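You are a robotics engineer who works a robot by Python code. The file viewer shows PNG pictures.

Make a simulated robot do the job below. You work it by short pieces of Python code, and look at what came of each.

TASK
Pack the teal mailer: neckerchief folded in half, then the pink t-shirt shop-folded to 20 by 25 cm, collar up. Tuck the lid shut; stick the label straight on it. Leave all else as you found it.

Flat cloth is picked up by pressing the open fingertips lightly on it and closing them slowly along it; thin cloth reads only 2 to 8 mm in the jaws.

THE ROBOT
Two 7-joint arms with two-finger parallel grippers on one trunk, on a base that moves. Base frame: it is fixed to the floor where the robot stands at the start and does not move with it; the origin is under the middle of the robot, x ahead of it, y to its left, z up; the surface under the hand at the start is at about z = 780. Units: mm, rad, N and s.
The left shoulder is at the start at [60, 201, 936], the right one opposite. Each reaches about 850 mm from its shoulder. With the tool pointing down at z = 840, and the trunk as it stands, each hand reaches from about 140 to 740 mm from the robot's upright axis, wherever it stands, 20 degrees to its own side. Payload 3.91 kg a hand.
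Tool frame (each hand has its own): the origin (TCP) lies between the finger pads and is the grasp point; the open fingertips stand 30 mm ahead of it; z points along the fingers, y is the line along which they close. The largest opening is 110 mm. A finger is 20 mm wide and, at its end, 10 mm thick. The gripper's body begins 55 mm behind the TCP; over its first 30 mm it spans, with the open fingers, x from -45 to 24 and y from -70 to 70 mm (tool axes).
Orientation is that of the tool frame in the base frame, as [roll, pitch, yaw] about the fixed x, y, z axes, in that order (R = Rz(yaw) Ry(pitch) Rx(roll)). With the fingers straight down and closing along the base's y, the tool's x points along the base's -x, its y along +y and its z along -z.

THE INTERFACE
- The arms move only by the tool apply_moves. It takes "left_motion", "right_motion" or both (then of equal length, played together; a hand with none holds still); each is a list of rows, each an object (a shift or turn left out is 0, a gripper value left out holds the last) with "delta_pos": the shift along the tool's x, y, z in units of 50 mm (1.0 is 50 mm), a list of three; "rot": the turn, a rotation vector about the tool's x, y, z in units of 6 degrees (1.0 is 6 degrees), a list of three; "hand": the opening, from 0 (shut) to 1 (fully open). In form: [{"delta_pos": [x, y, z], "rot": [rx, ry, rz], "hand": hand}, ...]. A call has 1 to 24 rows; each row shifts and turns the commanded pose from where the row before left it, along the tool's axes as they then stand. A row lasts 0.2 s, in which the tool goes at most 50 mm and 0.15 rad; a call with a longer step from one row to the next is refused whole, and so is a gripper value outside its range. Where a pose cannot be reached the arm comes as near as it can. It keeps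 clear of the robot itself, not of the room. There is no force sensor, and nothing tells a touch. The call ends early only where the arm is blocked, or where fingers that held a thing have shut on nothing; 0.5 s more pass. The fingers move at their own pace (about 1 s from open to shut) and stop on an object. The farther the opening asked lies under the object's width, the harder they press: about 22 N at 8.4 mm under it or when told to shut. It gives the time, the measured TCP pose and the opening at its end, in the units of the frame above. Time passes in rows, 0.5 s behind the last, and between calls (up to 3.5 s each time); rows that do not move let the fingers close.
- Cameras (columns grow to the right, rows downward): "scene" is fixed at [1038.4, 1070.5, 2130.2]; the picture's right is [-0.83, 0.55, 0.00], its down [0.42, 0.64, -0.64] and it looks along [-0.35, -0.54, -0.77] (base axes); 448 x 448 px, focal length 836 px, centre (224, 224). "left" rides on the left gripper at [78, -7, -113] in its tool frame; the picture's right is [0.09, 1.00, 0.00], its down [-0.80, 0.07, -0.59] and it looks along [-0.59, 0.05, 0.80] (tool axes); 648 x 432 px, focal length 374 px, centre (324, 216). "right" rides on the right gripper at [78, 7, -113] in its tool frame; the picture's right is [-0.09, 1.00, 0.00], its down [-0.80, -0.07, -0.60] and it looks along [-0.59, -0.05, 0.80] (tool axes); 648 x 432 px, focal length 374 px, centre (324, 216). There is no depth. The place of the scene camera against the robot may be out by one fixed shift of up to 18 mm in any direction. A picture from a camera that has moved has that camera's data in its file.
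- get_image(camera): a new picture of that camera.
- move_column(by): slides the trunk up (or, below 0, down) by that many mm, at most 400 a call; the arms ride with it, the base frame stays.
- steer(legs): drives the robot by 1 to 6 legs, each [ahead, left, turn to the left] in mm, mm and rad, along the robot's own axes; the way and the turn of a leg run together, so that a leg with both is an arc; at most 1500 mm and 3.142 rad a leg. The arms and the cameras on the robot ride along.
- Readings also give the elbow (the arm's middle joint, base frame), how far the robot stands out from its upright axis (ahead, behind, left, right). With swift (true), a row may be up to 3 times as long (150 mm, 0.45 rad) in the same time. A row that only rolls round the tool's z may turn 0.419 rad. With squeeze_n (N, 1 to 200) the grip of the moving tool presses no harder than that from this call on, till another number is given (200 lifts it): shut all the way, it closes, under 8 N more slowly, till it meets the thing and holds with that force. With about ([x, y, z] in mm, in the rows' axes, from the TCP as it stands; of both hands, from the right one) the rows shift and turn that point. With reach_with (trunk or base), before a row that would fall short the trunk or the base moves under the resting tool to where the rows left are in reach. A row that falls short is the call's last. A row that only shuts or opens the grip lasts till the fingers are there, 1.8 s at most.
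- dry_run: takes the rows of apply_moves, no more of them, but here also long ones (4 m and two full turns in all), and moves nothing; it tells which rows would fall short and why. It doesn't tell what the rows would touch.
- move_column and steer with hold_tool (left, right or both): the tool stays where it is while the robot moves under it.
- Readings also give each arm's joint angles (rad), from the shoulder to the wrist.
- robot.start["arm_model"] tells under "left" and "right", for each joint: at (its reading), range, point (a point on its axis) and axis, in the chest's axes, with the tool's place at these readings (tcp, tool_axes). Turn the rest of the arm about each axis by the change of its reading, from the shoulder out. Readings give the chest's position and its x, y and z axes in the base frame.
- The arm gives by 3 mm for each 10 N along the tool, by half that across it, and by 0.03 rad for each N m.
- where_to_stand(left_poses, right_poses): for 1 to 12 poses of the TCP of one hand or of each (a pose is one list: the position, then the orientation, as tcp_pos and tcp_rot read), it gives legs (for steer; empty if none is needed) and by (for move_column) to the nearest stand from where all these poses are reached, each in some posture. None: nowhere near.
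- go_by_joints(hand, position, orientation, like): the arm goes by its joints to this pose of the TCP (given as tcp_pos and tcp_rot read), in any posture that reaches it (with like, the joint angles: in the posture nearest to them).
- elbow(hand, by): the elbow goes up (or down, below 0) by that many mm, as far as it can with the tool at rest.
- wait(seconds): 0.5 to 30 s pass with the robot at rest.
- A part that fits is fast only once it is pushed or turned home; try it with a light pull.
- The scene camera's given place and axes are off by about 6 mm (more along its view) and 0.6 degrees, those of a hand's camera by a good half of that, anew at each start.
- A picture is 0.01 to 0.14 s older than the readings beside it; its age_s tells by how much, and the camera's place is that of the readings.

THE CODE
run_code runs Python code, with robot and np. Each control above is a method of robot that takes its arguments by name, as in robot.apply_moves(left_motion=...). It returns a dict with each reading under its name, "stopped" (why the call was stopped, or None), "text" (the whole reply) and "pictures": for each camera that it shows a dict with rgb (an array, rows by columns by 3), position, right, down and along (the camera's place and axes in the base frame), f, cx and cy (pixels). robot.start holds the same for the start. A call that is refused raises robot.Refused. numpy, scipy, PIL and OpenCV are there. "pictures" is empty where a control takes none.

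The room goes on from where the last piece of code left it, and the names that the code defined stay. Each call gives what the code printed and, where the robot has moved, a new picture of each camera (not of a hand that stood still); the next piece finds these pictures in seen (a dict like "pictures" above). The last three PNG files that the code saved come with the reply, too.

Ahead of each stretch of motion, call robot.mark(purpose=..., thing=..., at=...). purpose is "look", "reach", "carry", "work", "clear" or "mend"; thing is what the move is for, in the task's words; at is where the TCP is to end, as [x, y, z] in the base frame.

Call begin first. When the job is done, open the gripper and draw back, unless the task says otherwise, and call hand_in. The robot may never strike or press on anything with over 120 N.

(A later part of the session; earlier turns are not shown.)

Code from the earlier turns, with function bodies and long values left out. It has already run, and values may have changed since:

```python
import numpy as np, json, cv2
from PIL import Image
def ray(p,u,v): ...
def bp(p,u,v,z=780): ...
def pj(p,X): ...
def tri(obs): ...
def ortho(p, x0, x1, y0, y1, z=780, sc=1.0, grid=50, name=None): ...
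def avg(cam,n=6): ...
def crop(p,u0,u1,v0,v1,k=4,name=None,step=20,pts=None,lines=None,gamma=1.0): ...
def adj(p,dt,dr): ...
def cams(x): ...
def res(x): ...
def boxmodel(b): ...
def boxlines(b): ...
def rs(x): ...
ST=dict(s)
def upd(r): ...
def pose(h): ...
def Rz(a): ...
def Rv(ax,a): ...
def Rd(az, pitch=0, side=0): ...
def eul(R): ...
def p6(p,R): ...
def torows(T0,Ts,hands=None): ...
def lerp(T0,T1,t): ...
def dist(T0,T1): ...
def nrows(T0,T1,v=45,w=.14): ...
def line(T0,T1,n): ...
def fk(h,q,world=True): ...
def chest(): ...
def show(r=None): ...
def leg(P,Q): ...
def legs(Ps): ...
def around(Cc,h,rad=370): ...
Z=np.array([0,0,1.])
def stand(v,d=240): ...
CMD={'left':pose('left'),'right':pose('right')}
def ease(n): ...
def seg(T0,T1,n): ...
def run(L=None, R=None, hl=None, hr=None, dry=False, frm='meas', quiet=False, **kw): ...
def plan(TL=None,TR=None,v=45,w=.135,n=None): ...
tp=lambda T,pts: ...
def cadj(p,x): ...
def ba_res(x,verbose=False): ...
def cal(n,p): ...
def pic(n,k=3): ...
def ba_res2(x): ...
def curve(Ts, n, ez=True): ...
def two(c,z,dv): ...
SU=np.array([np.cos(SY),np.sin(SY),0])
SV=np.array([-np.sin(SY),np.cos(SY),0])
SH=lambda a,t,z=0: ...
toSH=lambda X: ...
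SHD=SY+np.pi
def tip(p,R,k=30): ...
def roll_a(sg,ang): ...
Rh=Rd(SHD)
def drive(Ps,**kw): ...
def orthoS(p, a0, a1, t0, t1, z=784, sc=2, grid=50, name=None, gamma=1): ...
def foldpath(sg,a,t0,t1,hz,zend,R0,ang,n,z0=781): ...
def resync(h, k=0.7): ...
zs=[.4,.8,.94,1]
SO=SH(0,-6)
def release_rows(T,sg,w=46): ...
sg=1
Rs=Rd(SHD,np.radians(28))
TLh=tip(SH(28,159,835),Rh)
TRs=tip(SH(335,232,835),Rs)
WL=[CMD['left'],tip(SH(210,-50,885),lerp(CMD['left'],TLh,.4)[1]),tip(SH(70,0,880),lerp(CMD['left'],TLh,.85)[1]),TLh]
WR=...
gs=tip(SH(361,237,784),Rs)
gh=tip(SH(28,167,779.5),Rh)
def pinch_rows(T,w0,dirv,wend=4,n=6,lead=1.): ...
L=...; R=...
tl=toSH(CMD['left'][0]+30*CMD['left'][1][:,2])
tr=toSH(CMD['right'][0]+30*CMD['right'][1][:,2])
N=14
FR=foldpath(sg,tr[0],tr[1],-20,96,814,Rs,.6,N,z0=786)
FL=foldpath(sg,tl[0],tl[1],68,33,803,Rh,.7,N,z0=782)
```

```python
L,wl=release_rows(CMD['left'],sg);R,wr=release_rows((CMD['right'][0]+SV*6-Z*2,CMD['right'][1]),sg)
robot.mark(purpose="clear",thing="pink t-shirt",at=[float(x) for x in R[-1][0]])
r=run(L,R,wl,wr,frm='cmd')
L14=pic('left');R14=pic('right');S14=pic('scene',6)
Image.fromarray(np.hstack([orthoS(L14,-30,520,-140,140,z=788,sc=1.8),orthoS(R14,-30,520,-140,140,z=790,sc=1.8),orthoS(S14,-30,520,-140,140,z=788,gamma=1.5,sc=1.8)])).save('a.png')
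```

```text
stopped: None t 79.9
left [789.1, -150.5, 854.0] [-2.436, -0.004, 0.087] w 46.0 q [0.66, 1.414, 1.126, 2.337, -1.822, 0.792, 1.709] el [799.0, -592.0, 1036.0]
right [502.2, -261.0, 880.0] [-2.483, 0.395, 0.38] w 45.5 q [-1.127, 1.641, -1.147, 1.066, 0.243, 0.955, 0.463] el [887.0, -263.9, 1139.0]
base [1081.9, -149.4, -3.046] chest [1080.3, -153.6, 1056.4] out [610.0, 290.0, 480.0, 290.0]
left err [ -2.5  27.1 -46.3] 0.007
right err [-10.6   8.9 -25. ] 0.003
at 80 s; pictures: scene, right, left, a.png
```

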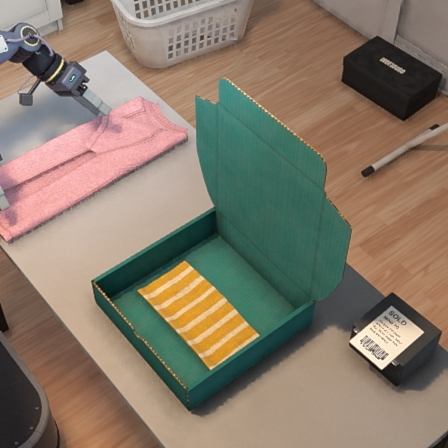

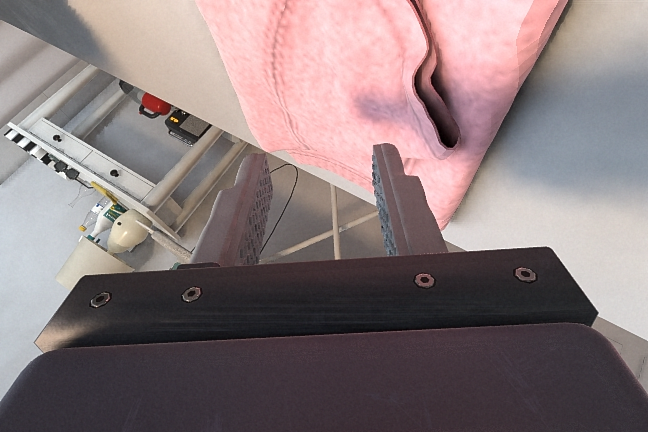

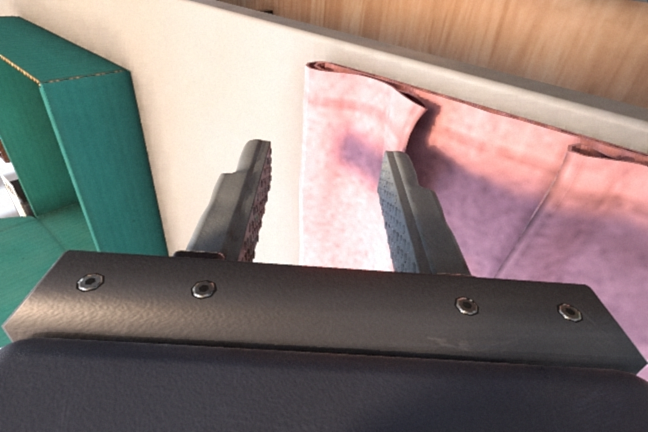

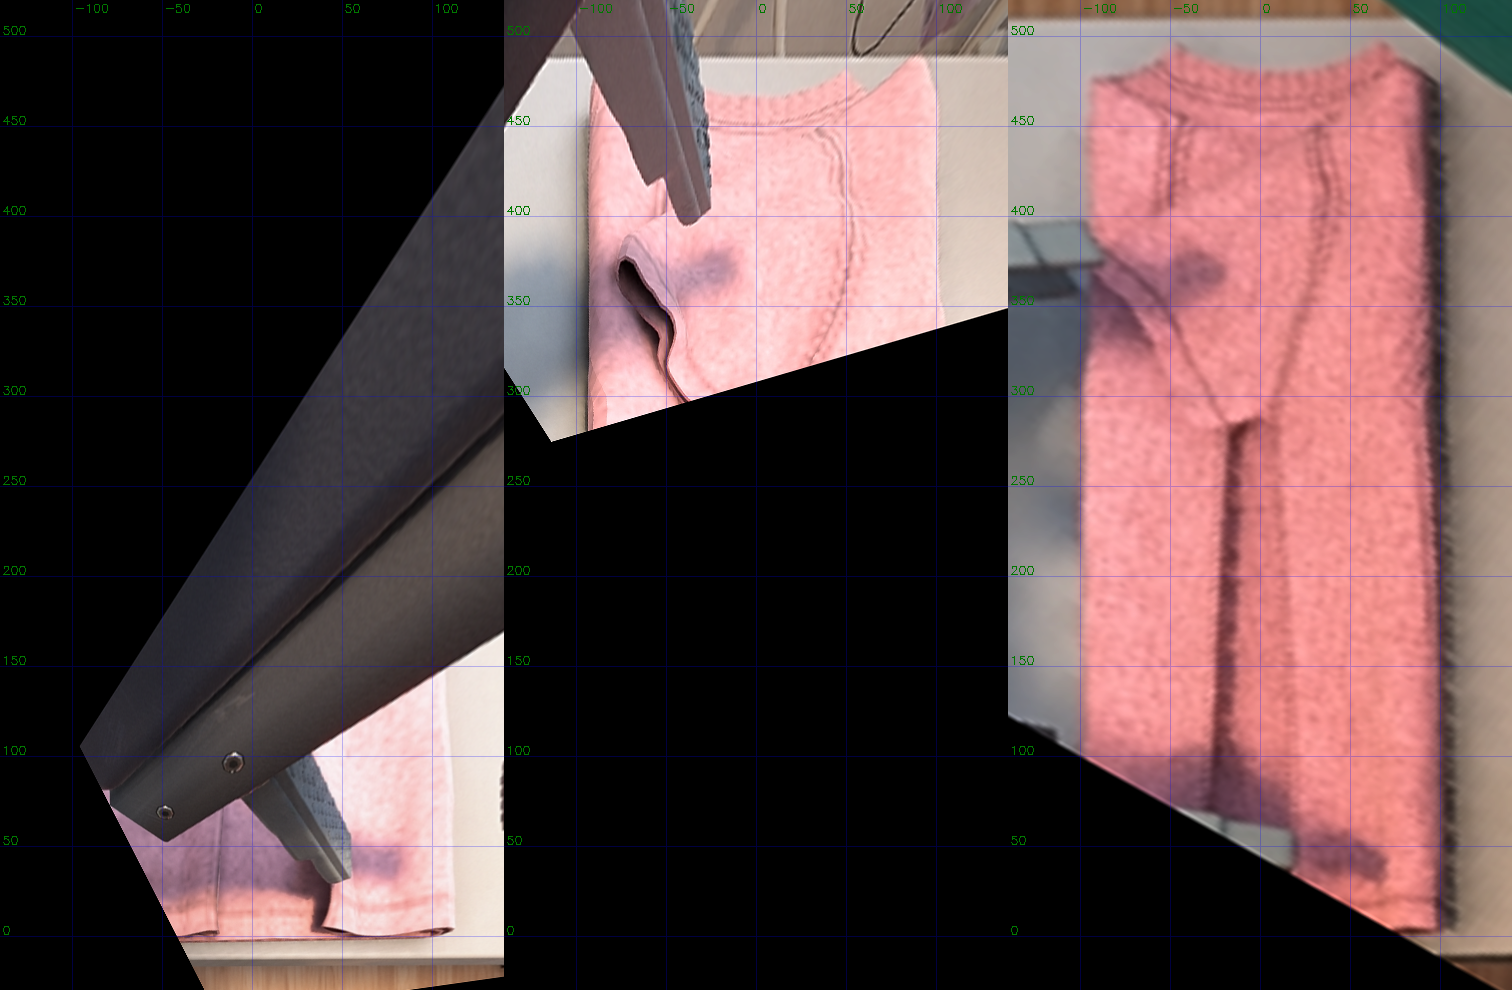

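```python
print(r['text']);print([k for k in r.keys()])
for i,(a,b) in enumerate(zip(L,R)): print(i,a[0].round(1),b[0].round(1))
```

```text
time: 79.9
left_tcp_pos: [789.1, -150.5, 854.0]
left_tcp_rot: [-2.436, -0.004, 0.087]
left_width: 46.0
left_joint angles: [0.66, 1.414, 1.126, 2.337, -1.822, 0.792, 1.709]
left_elbow: [799.0, -592.0, 1036.0]
left hand out of reach, approached as far as the arm can: row 5 (row 5: the arm would meet the other arm; short by 25.0 mm and 0.0 rad)
right_tcp_pos: [502.2, -261.0, 880.0]
right_tcp_rot: [-2.483, 0.395, 0.38]
right_width: 45.5
right_joint angles: [-1.127, 1.641, -1.147, 1.066, 0.243, 0.955, 0.463]
right_elbow: [887.0, -263.9, 1139.0]
left joints allow a turn about the tool's z of: [1.396, -1.396]
right joints allow a turn about the tool's z of: [0.349, -4.014]
trunk travel left (down, up): [-500.0, 90.0]
robot x, y, heading: [1081.9, -149.4, -3.046]
stands out: [610.0, 290.0, 480.0, 290.0]
chest position: [1080.3, -153.6, 1056.4]
chest axes: [[-0.9956, -0.0937, -0.002], [0.0937, -0.9956, -0.0013], [-0.0019, -0.0014, 1.0]]
['stopped', 'text', 'time', 'left_tcp_pos', 'left_tcp_rot', 'left_width', 'left_joint angles', 'left_elbow', 'left hand out of reach, approached as far as the arm can', 'right_tcp_pos', 'right_tcp_rot', 'right_width', 'right_joint angles', 'right_elbow', "left joints allow a turn about the tool's z of", "right joints allow a turn about the tool's z of", 'trunk travel left (down, up)', 'robot x, y, heading', 'stands out', 'chest position', 'chest axes', 'pictures']
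0 [ 788.2 -139.5  825.9] [ 477.6 -245.5  833.9]
1 [ 787.9 -136.5  828.5] [ 477.3 -242.2  836.1]
2 [ 787.8 -135.3  834.8] [ 478.9 -239.9  841.9]
3 [ 788.9 -146.8  848.6] [ 488.2 -248.1  855. ]
4 [ 790.5 -164.8  875. ] [ 502.5 -260.8  880.4]
5 [ 791.6 -177.6  900.3] [ 512.8 -269.9  905. ]
at 80 s; pictures: none, as the robot has not moved
```

```python
_run=run
def run(*a,**k):
    r=_run(*a,**k)
    if isinstance(r,dict):
        for l in r['text'].split('\n'):
            if 'reach' in l or 'short' in l or 'block' in l or 'nothing' in l: print('!!',l)
    return r
CMD['left']=pose('left');CMD['right']=pose('right')
RL=Rd(SHD-np.pi/2);RR=Rd(SHD+np.pi/2)
TL=tip(SH(365,-86,865),RL);TR=tip(SH(365,88,865),RR)
nR=19
R=curve([CMD['right'],tip(SH(335,60,880),lerp(CMD['right'],TR,.4)[1]),tip(SH(355,100,880),lerp(CMD['right'],TR,.8)[1]),TR],16)+[TR]*5
L=[CMD['left']]*3+curve([CMD['left'],tip(SH(70,-40,870),lerp(CMD['left'],TL,.25)[1]),tip(SH(220,-110,885),lerp(CMD['left'],TL,.7)[1]),TL],18)
def steps(Ts,T0): return [(round(dist(a,b)[0]),round(float(dist(a,b)[1]),2)) for a,b in zip([T0]+Ts[:-1],Ts)]
print(steps(L,CMD['left']));print(steps(R,CMD['right']))
run(L,R,dry=True)
```

```text
[(0, 0.0), (0, 0.0), (0, 0.0), (15, 0.05), (30, 0.1), (28, 0.1), (24, 0.1), (20, 0.1), (20, 0.1), (21, 0.1), (22, 0.1), (23, 0.1), (23, 0.1), (23, 0.1), (23, 0.1), (23, 0.1), (26, 0.1), (28, 0.1), (30, 0.1), (32, 0.1), (17, 0.05)]
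[(11, 0.05), (21, 0.1), (20, 0.1), (18, 0.1), (16, 0.1), (13, 0.1), (11, 0.1), (11, 0.1), (11, 0.1), (10, 0.1), (9, 0.1), (7, 0.1), (5, 0.1), (7, 0.1), (9, 0.1), (5, 0.05), (0, 0.0), (0, 0.0), (0, 0.0), (0, 0.0), (0, 0.0)]
every row is in reach
at 80 s; pictures: scene
```

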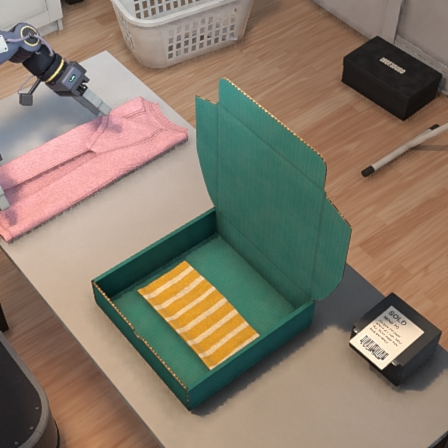

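```python
robot.mark(purpose="reach",thing="pink t-shirt (shoulders)",at=[float(x) for x in tip(SH(450,88,865),RR)[0]])
r=run(L,R,34,34,frm='cmd')
if np.linalg.norm(pose('left')[0]-TL[0])<35:
    resync('left',1);resync('right',.7)
    b=np.array(ST['robot x, y, heading']);print(toSH(np.r_[b[:2],0]))
    p=SH(-175,3);r=drive([[p[0],p[1],SHD]])
    L15=pic('left');R15=pic('right');S15=pic('scene',6)
    Image.fromarray(np.hstack([orthoS(L15,280,520,-140,140,z=790,sc=2.5),orthoS(R15,280,520,-140,140,z=790,sc=2.5)])).save('a.png')
```

```text
stopped: None t 84.8
left [465.0, -304.1, 896.2] [-3.14, 0.0, -1.48] w 34.1 q [0.213, 1.374, 1.18, 0.953, -1.454, 1.597, -0.89] el [727.0, -477.0, 1095.0]
right [449.1, -131.2, 895.8] [-3.14, 0.0, 1.663] w 33.7 q [-0.393, 1.147, -0.389, 0.942, 0.01, 1.154, -1.363] el [726.0, -46.0, 1228.0]
base [1081.9, -149.4, -3.046] chest [1079.1, -152.7, 1056.7] out [690.0, 290.0, 360.0, 290.0]
left err [ 0.3 -0.1  1.2] 0.002
right err [ 0.1 -0.5  0.8] 0.003
[-263.61865167   12.46286591    0.        ]
stopped: None t 86.2
left [376.4, -317.8, 895.9] [3.142, 0.0, -1.485] w 34.1 q [0.215, 1.374, 1.18, 0.953, -1.454, 1.597, -0.888] el [638.0, -492.0, 1095.0]
right [361.3, -144.7, 895.4] [-3.14, 0.0, 1.656] w 33.7 q [-0.391, 1.147, -0.389, 0.941, 0.01, 1.154, -1.363] el [639.0, -62.0, 1228.0]
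base [991.8, -169.0, -3.051] chest [991.4, -170.2, 1056.6] out [690.0, 290.0, 360.0, 290.0]
at 86 s; pictures: scene, right, left, a.png
```

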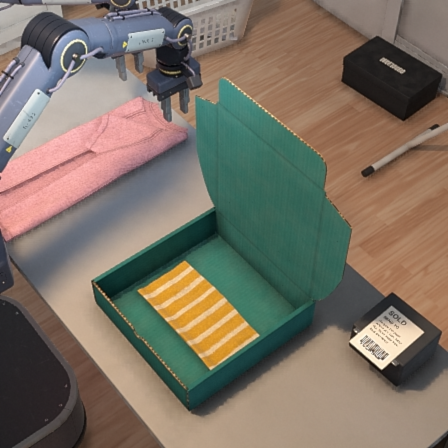

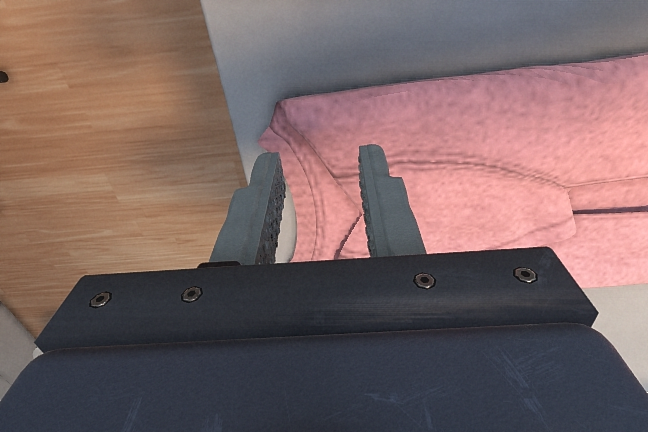

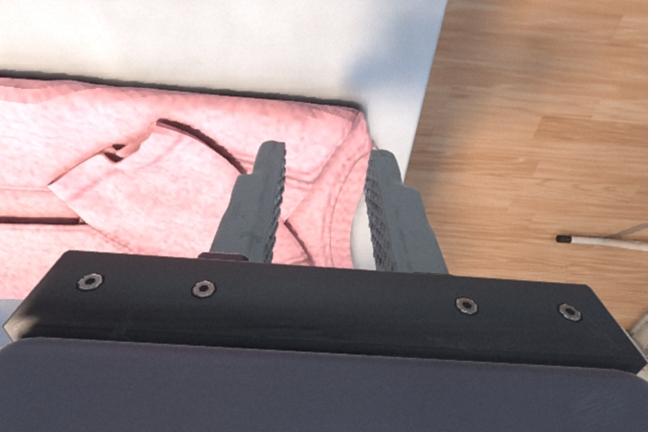

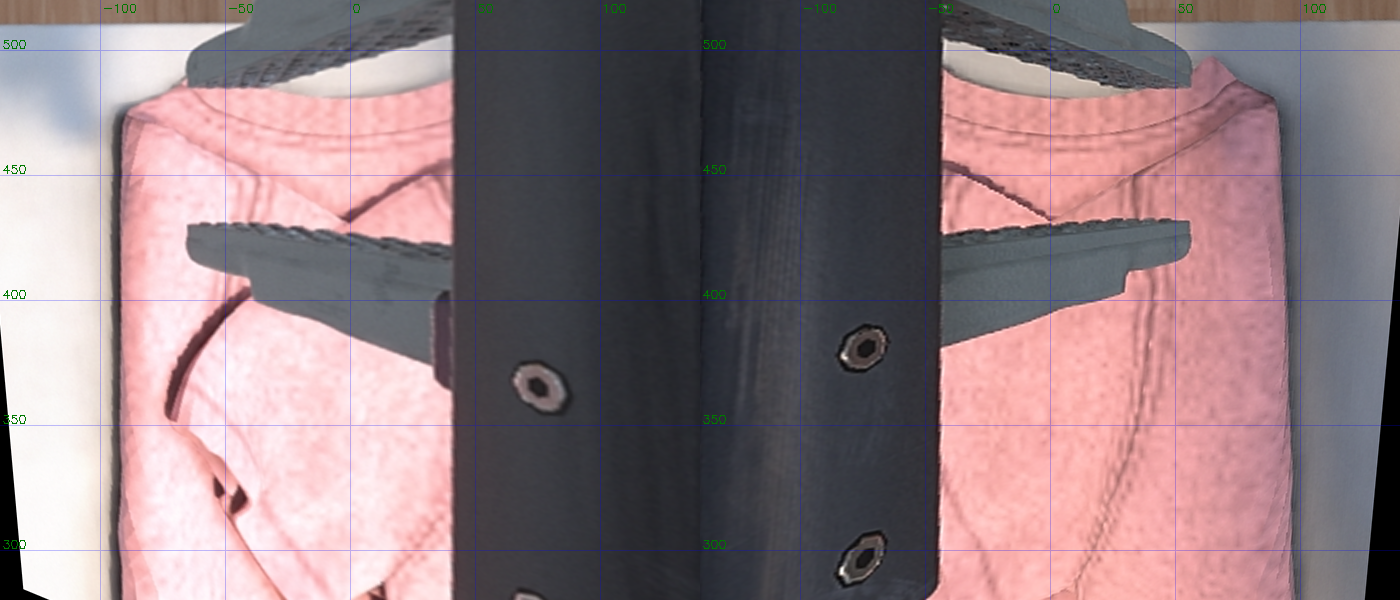

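```python
gl=tip(SH(448,-81,781),RL);gr=tip(SH(450,81,781),RR)
robot.mark(purpose="reach",thing="pink t-shirt (shoulders)",at=[float(x) for x in gr[0]])
zs=[.3,.65,.85,.95,1]
L=[lerp(CMD['left'],gl,k) for k in zs];R=[lerp(CMD['right'],gr,k) for k in zs]
if run(L,R,dry=True):
    r=run(L,R,37,37,frm='cmd')
    if (pose('left')[0]-gl[0])[2]>1.5 and (pose('right')[0]-gr[0])[2]>1.5:
        robot.mark(purpose="work",thing="pink t-shirt (shoulders)",at=[float(x) for x in gr[0]+SU*15])
        L,wl=pinch_rows(CMD['left'],37,SU,wend=7);R,wr=pinch_rows(CMD['right'],37,SU,wend=7)
        r=run(L,R,wl,wr,frm='cmd')
```

```text
every row is in reach
stopped: None t 87.7
left [381.4, -306.6, 815.0] [3.142, 0.0, -1.485] w 36.7 q [0.248, 1.504, 1.126, 0.974, -1.531, 1.47, -0.855] el [634.0, -489.0, 1053.0]
right [364.7, -145.6, 814.3] [-3.14, -0.002, 1.663] w 36.7 q [-0.339, 1.279, -0.368, 0.955, 0.01, 1.002, -1.367] el [619.0, -69.0, 1188.0]
base [991.8, -169.1, -3.051] chest [992.7, -170.1, 1059.5] out [680.0, 290.0, 360.0, 290.0]
left err [-0.2 -0.2  4. ] 0.004
right err [-0.3 -0.3  3.3] 0.003
stopped: None t 94.3
left [395.8, -304.8, 814.7] [3.135, 0.002, -1.48] w 7.7 q [0.281, 1.482, 1.117, 1.072, -1.531, 1.454, -0.792] el [639.0, -502.0, 1055.0]
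right [378.3, -144.5, 814.6] [-3.136, 0.0, 1.665] w 7.3 q [-0.358, 1.241, -0.368, 1.045, 0.005, 0.951, -1.36] el [625.0, -68.0, 1201.0]
base [991.8, -169.1, -3.051] chest [992.4, -170.1, 1059.2] out [670.0, 290.0, 370.0, 290.0]
left err [-0.7  0.3  3.7] 0.007
right err [-1.6 -0.6  3.6] 0.007
at 94 s; pictures: scene, right, left
```

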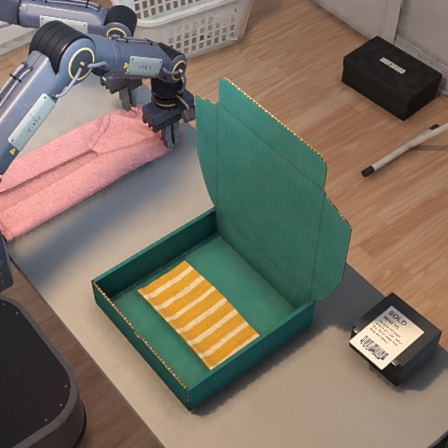

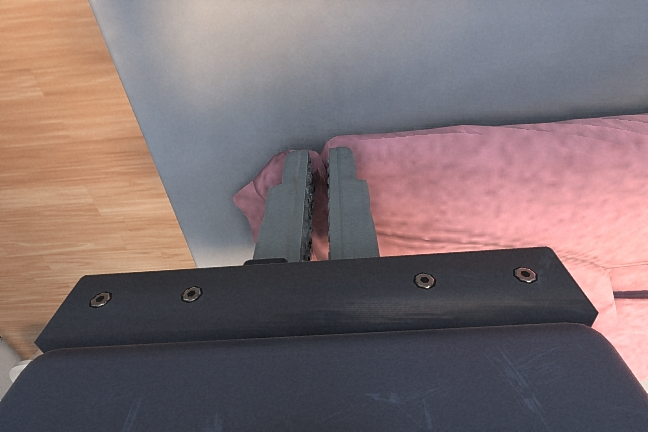

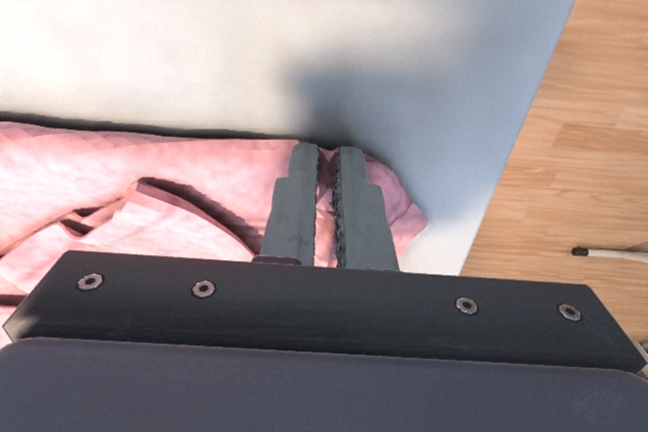

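```python
def tiltb(ang): return Rv(SV,ang)   # wrist toward the robot
print(toSH(SO-(tiltb(.7)@RL)[:,2]))
tl=toSH(CMD['left'][0]+30*CMD['left'][1][:,2]);tr=toSH(CMD['right'][0]+30*CMD['right'][1][:,2]);print(tl,tr)
def half_pose(k,a0,t,R0,a1=85,hz=160,z0=785,z1=815):
    th=np.pi*k
    ang=np.interp(k,[0,.08,.5,1],[0,0,.6,.78])
    return tip(SH((a0+a1)/2+(a0-a1)/2*np.cos(th),t,z0+(z1-z0)*k+hz*np.sin(th)),tiltb(ang)@R0)
ks=ease(11)*.5
L=[half_pose(k,tl[0],-82,RL) for k in ks];R=[half_pose(k,tr[0],82,RR) for k in ks]
print(steps(L,CMD['left']))
if run(L,R,dry=True):
    robot.mark(purpose="work",thing="pink t-shirt (fold collar half over)",at=[float(x) for x in half_pose(1,tr[0],82,RR)[0]])
    r=run(L,R,frm='cmd')
```

```text
[-6.44217687e-01  5.12558088e-15  7.64842187e-01]
[433. -81. 781.] [435.  81. 781.]
[(17, 0.0), (27, 0.0), (27, 0.06), (28, 0.07), (28, 0.07), (28, 0.07), (29, 0.07), (29, 0.07), (29, 0.07), (29, 0.07), (15, 0.04)]
every row is in reach
stopped: None t 97.5
left [586.9, -289.2, 984.8] [2.546, 0.0, -1.48] w 4.0 q [0.49, 0.927, 1.388, 2.236, -1.723, 1.442, 0.086] el [732.0, -585.0, 1204.0]
right [571.9, -126.0, 984.6] [-2.541, 0.0, 1.665] w 4.0 q [-1.401, 0.597, -1.042, 2.236, -0.319, 0.182, -0.833] el [893.0, -57.0, 1384.0]
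base [991.8, -169.1, -3.051] chest [993.3, -170.3, 1056.6] out [440.0, 290.0, 460.0, 290.0]
left err [ 0.1 -0.3  0. ] 0.004
right err [ 0.9 -0.3 -0.2] 0.004
at 98 s; pictures: scene, right, left
```

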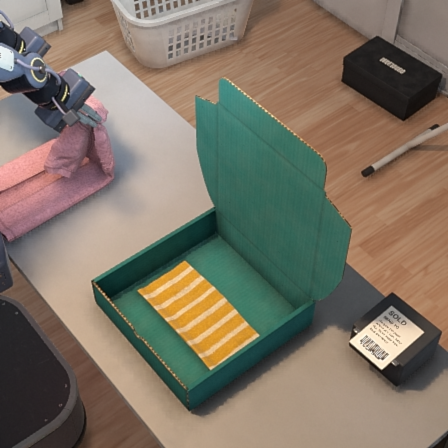

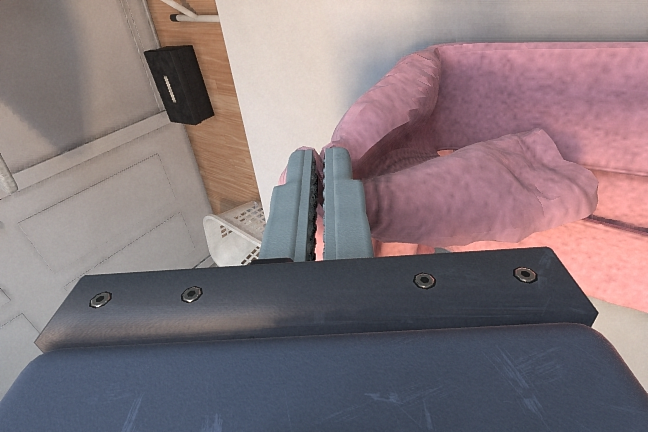

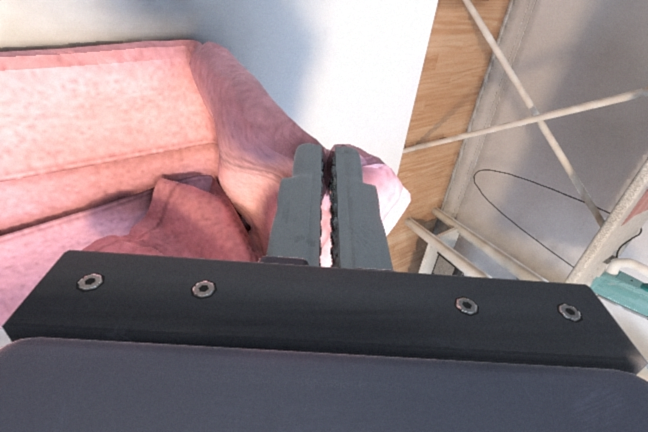

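```python
L16=pic('left');R16=pic('right');S16=pic('scene',8)
crop(S16,0,160,70,260,7,'a.png',gamma=1.2)
crop(R16,220,648,0,330,3,'b.png',gamma=.8)
crop(L16,0,440,0,300,3,'c.png',gamma=1.1)
```

```text
at 99 s; pictures: a.png, b.png, c.png
```

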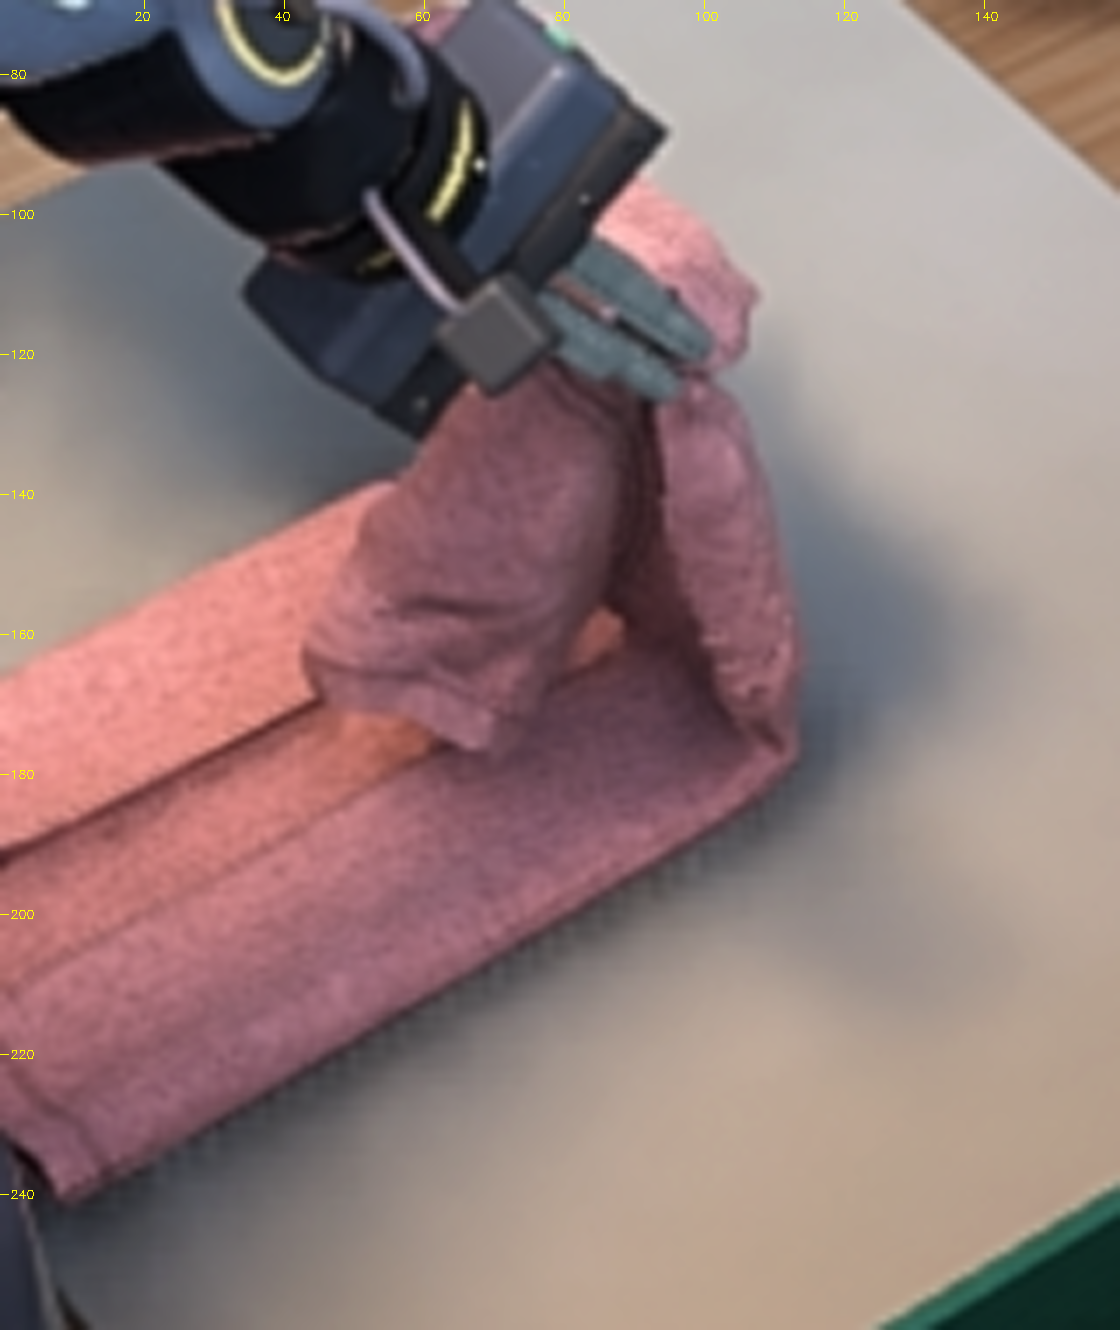

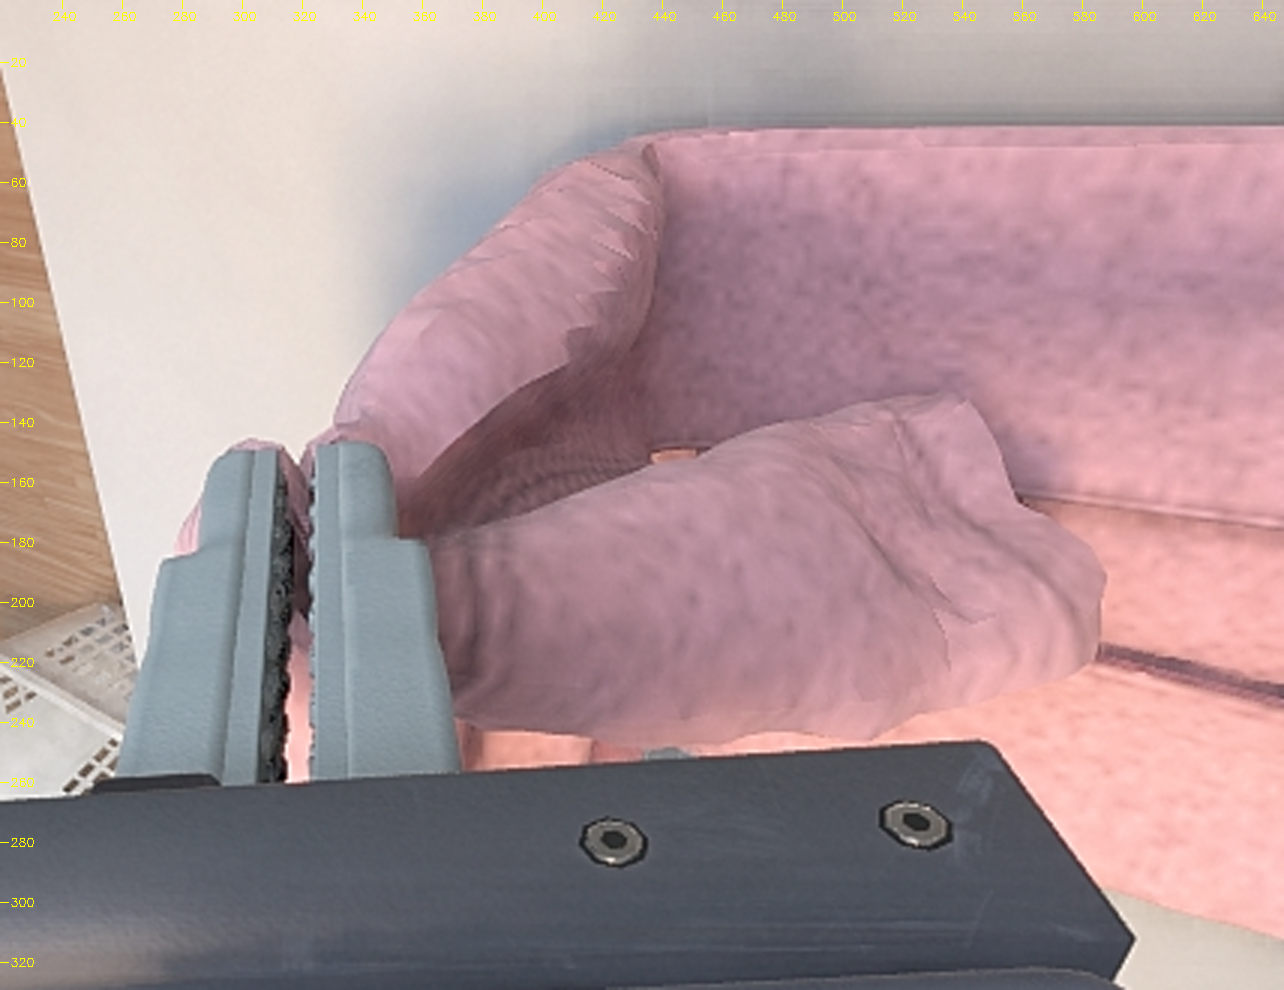

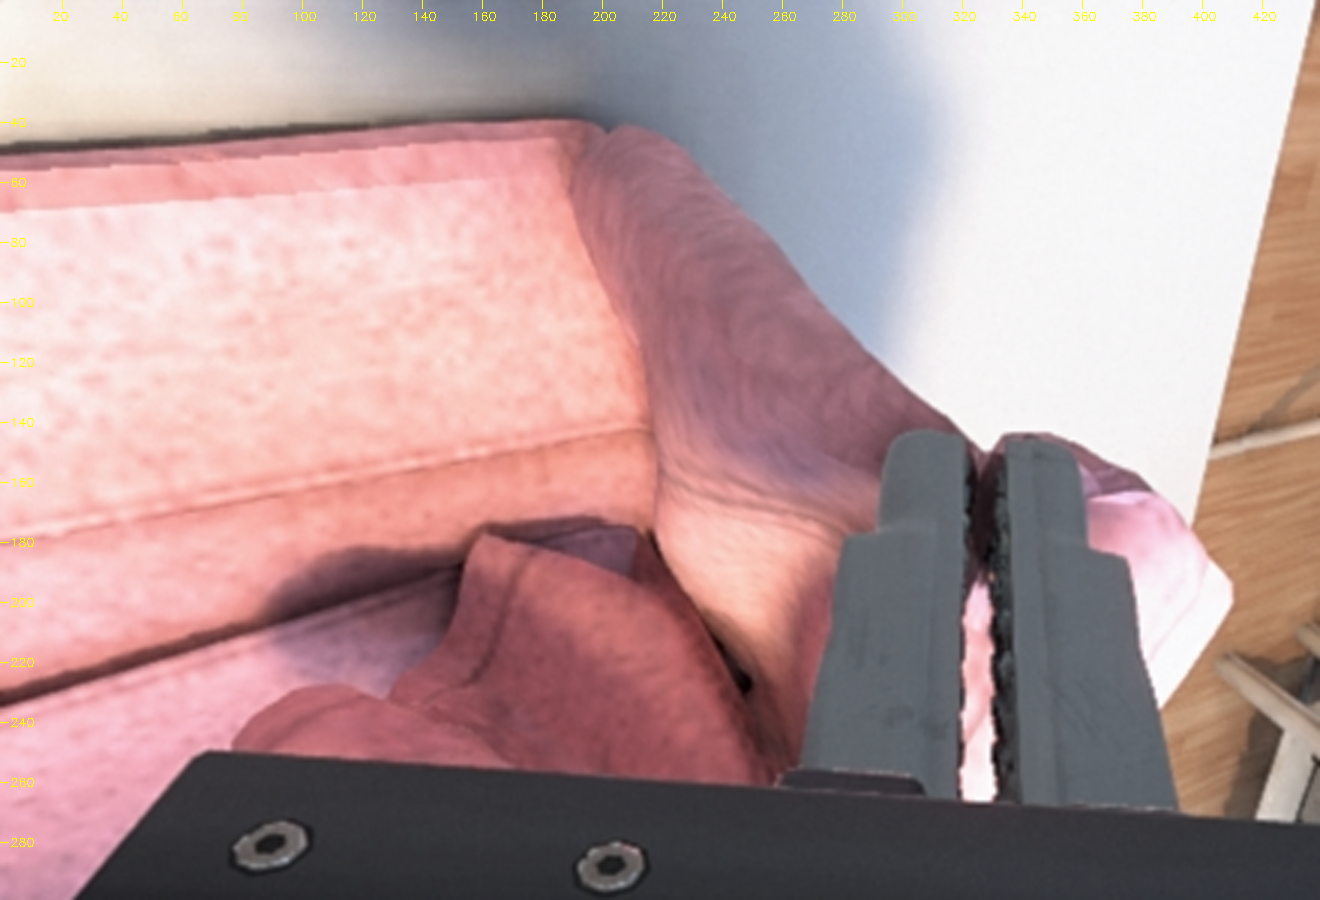

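```python
for n,o in {'cornerRS':[(R16,540,132),(S16,69.5,176.5)],'cornerLS':[(L16,162,178),(S16,69.5,176.5)],'cornerRL':[(R16,540,132),(L16,162,178)],
 'tipRS':[(R16,587,195),(S16,43,163)],'tipRL':[(R16,587,195),(L16,78,247)],'knee':[(R16,437,46),(S16,113,176.5)],'collar':[(L16,410,198),(S16,107.5,111.5)]}.items():
    X,e=tri(o);print(n,toSH(X).round(),e)
print('knee L',toSH(bp(L16,201,43,790)).round())
print('hem corner',toSH(bp(S16,9,240.5,784)).round())
```

```text
cornerRS [187.  59. 827.] [array([-1.4, -1.5]), array([-0.6, -0.1])]
cornerLS [217.  13. 774.] [array([-11.2,  -0.2]), array([ 3.3, -2.1])]
cornerRL [210.  26. 758.] [array([-25.9,  -0.7]), array([-22.3,   5.3])]
tipRS [150.  43. 876.] [array([ 5.5, 12.5]), array([3.1, 1.3])]
tipRL [153.  23. 828.] [array([-4., -1.]), array([-3.8,  1.1])]
knee [268. 100. 804.] [array([-3.7, -0.5]), array([-1. ,  0.6])]
collar [350.  -4. 907.] [array([-34.7,   2.9]), array([  4.3, -11.2])]
knee L [266. -94. 790.]
hem corner [ 10.  97. 784.]
at 99 s; pictures: none, as the robot has not moved
```

```python
p=SH(-495,3)
old={h:pose(h) for h in CMD}
r=upd(robot.steer(legs=legs([[p[0],p[1],SHD]]),hold_tool='both'));show(r);print(r['text'][-600:])
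for h in CMD: print(h,(pose(h)[0]-old[h][0]).round(1));CMD[h]=pose(h)
```

```text
stopped: None t 106.0
left [589.3, -290.2, 984.2] [2.539, 0.0, -1.478] w 4.0 q [0.162, 1.293, 1.182, 0.932, -1.784, 1.204, -0.822] el [965.0, -454.0, 1126.0]
right [574.2, -127.3, 983.5] [-2.543, 0.002, 1.668] w 4.0 q [-0.428, 1.075, -0.407, 0.922, -0.164, 0.674, -1.265] el [977.0, -28.0, 1251.0]
base [1318.1, -137.2, -3.055] chest [1315.3, -139.5, 1056.9] out [770.0, 290.0, 360.0, 290.0]
 -1.478]
left_width: 4.0
left_joint angles: [0.162, 1.293, 1.182, 0.932, -1.784, 1.204, -0.822]
left_elbow: [965.0, -454.0, 1126.0]
right_tcp_pos: [574.2, -127.3, 983.5]
right_tcp_rot: [-2.543, 0.002, 1.668]
right_width: 4.0
right_joint angles: [-0.428, 1.075, -0.407, 0.922, -0.164, 0.674, -1.265]
right_elbow: [977.0, -28.0, 1251.0]
trunk travel left (down, up): [-501.0, 89.0]
robot x, y, heading: [1318.1, -137.2, -3.055]
stands out: [770.0, 290.0, 360.0, 290.0]
chest position: [1315.3, -139.5, 1056.9]
chest axes: [[-0.996, -0.0897, -0.0033], [0.0897, -0.996, -0.0002], [-0.0033, -0.0005, 1.0]]
left [ 2.4 -1.  -0.6]
right [ 2.3 -1.3 -1.1]
at 106 s; pictures: scene
```

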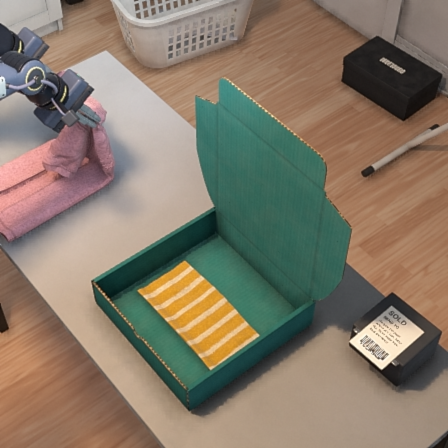

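```python
def hp(a,dt,z,ang): return tip(SH(a,-82+dt,z),tiltb(ang)@RL),tip(SH(a+2,82+dt,z),tiltb(ang)@RR)
def go2(W,n,**kw):
    L=curve([CMD['left']]+[w[0] for w in W],n);R=curve([CMD['right']]+[w[1] for w in W],n)
    return run(L,R,frm='cmd',**kw)
robot.mark(purpose="work",thing="pink t-shirt (fold collar half over)",at=[float(x) for x in hp(85,0,815,.8)[1][0]])
r=go2([hp(220,-18,955,.66),hp(185,-25,932,.72)],5)
L17=pic('left');R17=pic('right');S17=pic('scene',8)
crop(S17,0,160,70,260,7,'a.png',gamma=1.2)
```

```text
stopped: None t 107.7
left [666.1, -308.0, 954.6] [2.428, 0.003, -1.482] w 4.0 q [0.412, 1.183, 1.147, 1.482, -1.967, 1.117, -0.447] el [1006.0, -531.0, 1134.0]
right [649.0, -144.4, 954.5] [-2.428, -0.002, 1.662] w 4.0 q [-0.682, 0.991, -0.606, 1.41, -0.232, 0.265, -1.026] el [1032.0, -67.0, 1292.0]
base [1318.0, -137.2, -3.055] chest [1315.8, -139.9, 1056.5] out [700.0, 290.0, 440.0, 300.0]
left err [ 0.6 -1.1  0. ] 0.007
right err [ 0.2 -0.6 -0.1] 0.007
at 109 s; pictures: scene, right, left, a.png
```

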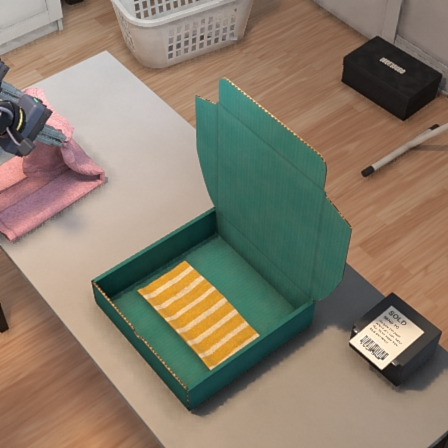

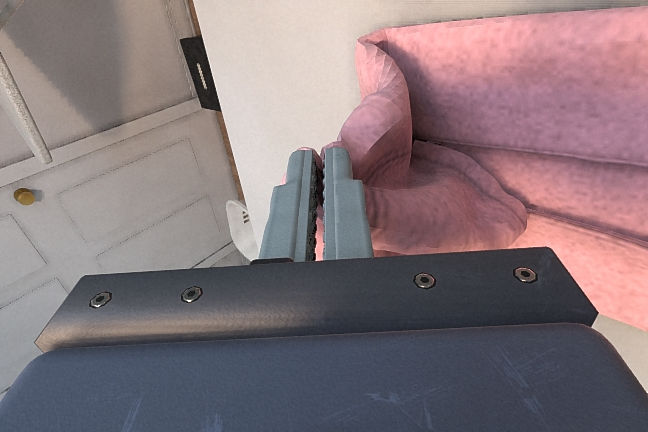

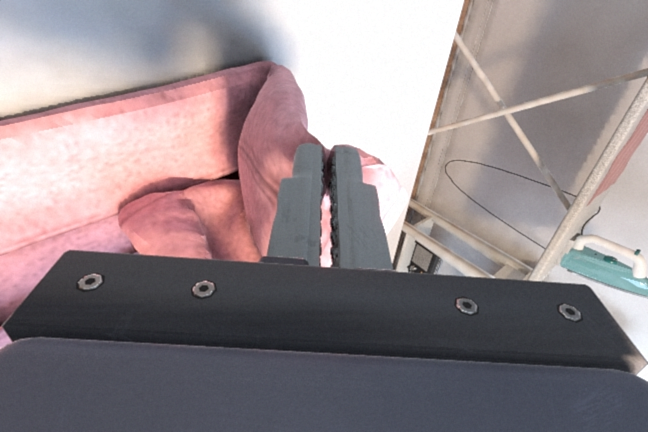

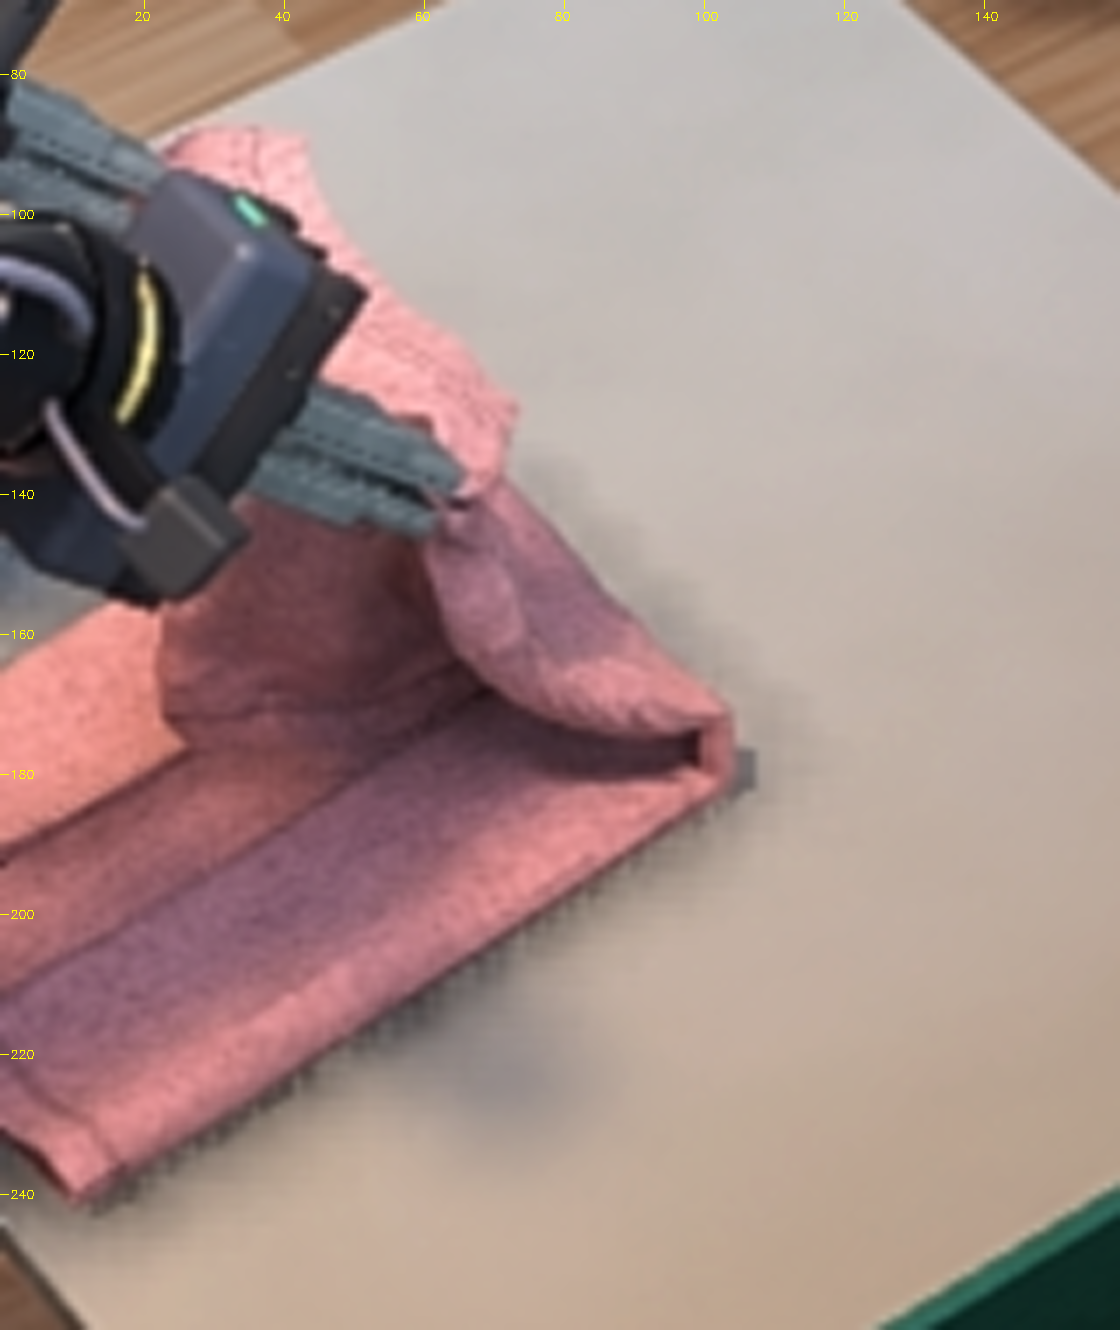

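```python
r=go2([hp(160,0,905,.78),hp(130,10,872,.84),hp(100,4,840,.9),hp(86,3,824,.93)],8)
L18=pic('left');R18=pic('right');S18=pic('scene',8)
crop(S18,0,160,90,260,7,'a.png',gamma=1.2)
Image.fromarray(np.hstack([orthoS(L18,-30,300,-140,140,z=790,sc=2),orthoS(R18,-30,300,-140,140,z=790,sc=2),orthoS(S18,-30,300,-140,140,z=790,gamma=1.5,sc=2)])).save('b.png')
```

```text
stopped: None t 115.2
left [766.7, -270.2, 842.3] [2.215, -0.002, -1.484] w 4.0 q [0.501, 1.375, 0.929, 1.941, -2.656, 1.262, 0.173] el [1003.0, -542.0, 1065.0]
right [749.6, -106.3, 842.0] [-2.208, -0.002, 1.66] w 4.0 q [-0.927, 1.325, -0.867, 1.937, 0.045, -0.545, -0.901] el [1064.0, -178.0, 1225.0]
base [1318.0, -137.2, -3.055] chest [1316.4, -140.0, 1057.7] out [600.0, 290.0, 450.0, 300.0]
left err [ 0.8 -0.4  0.4] 0.005
right err [0.5 0.3 0.1] 0.004
at 117 s; pictures: scene, right, left, a.png, b.png
```

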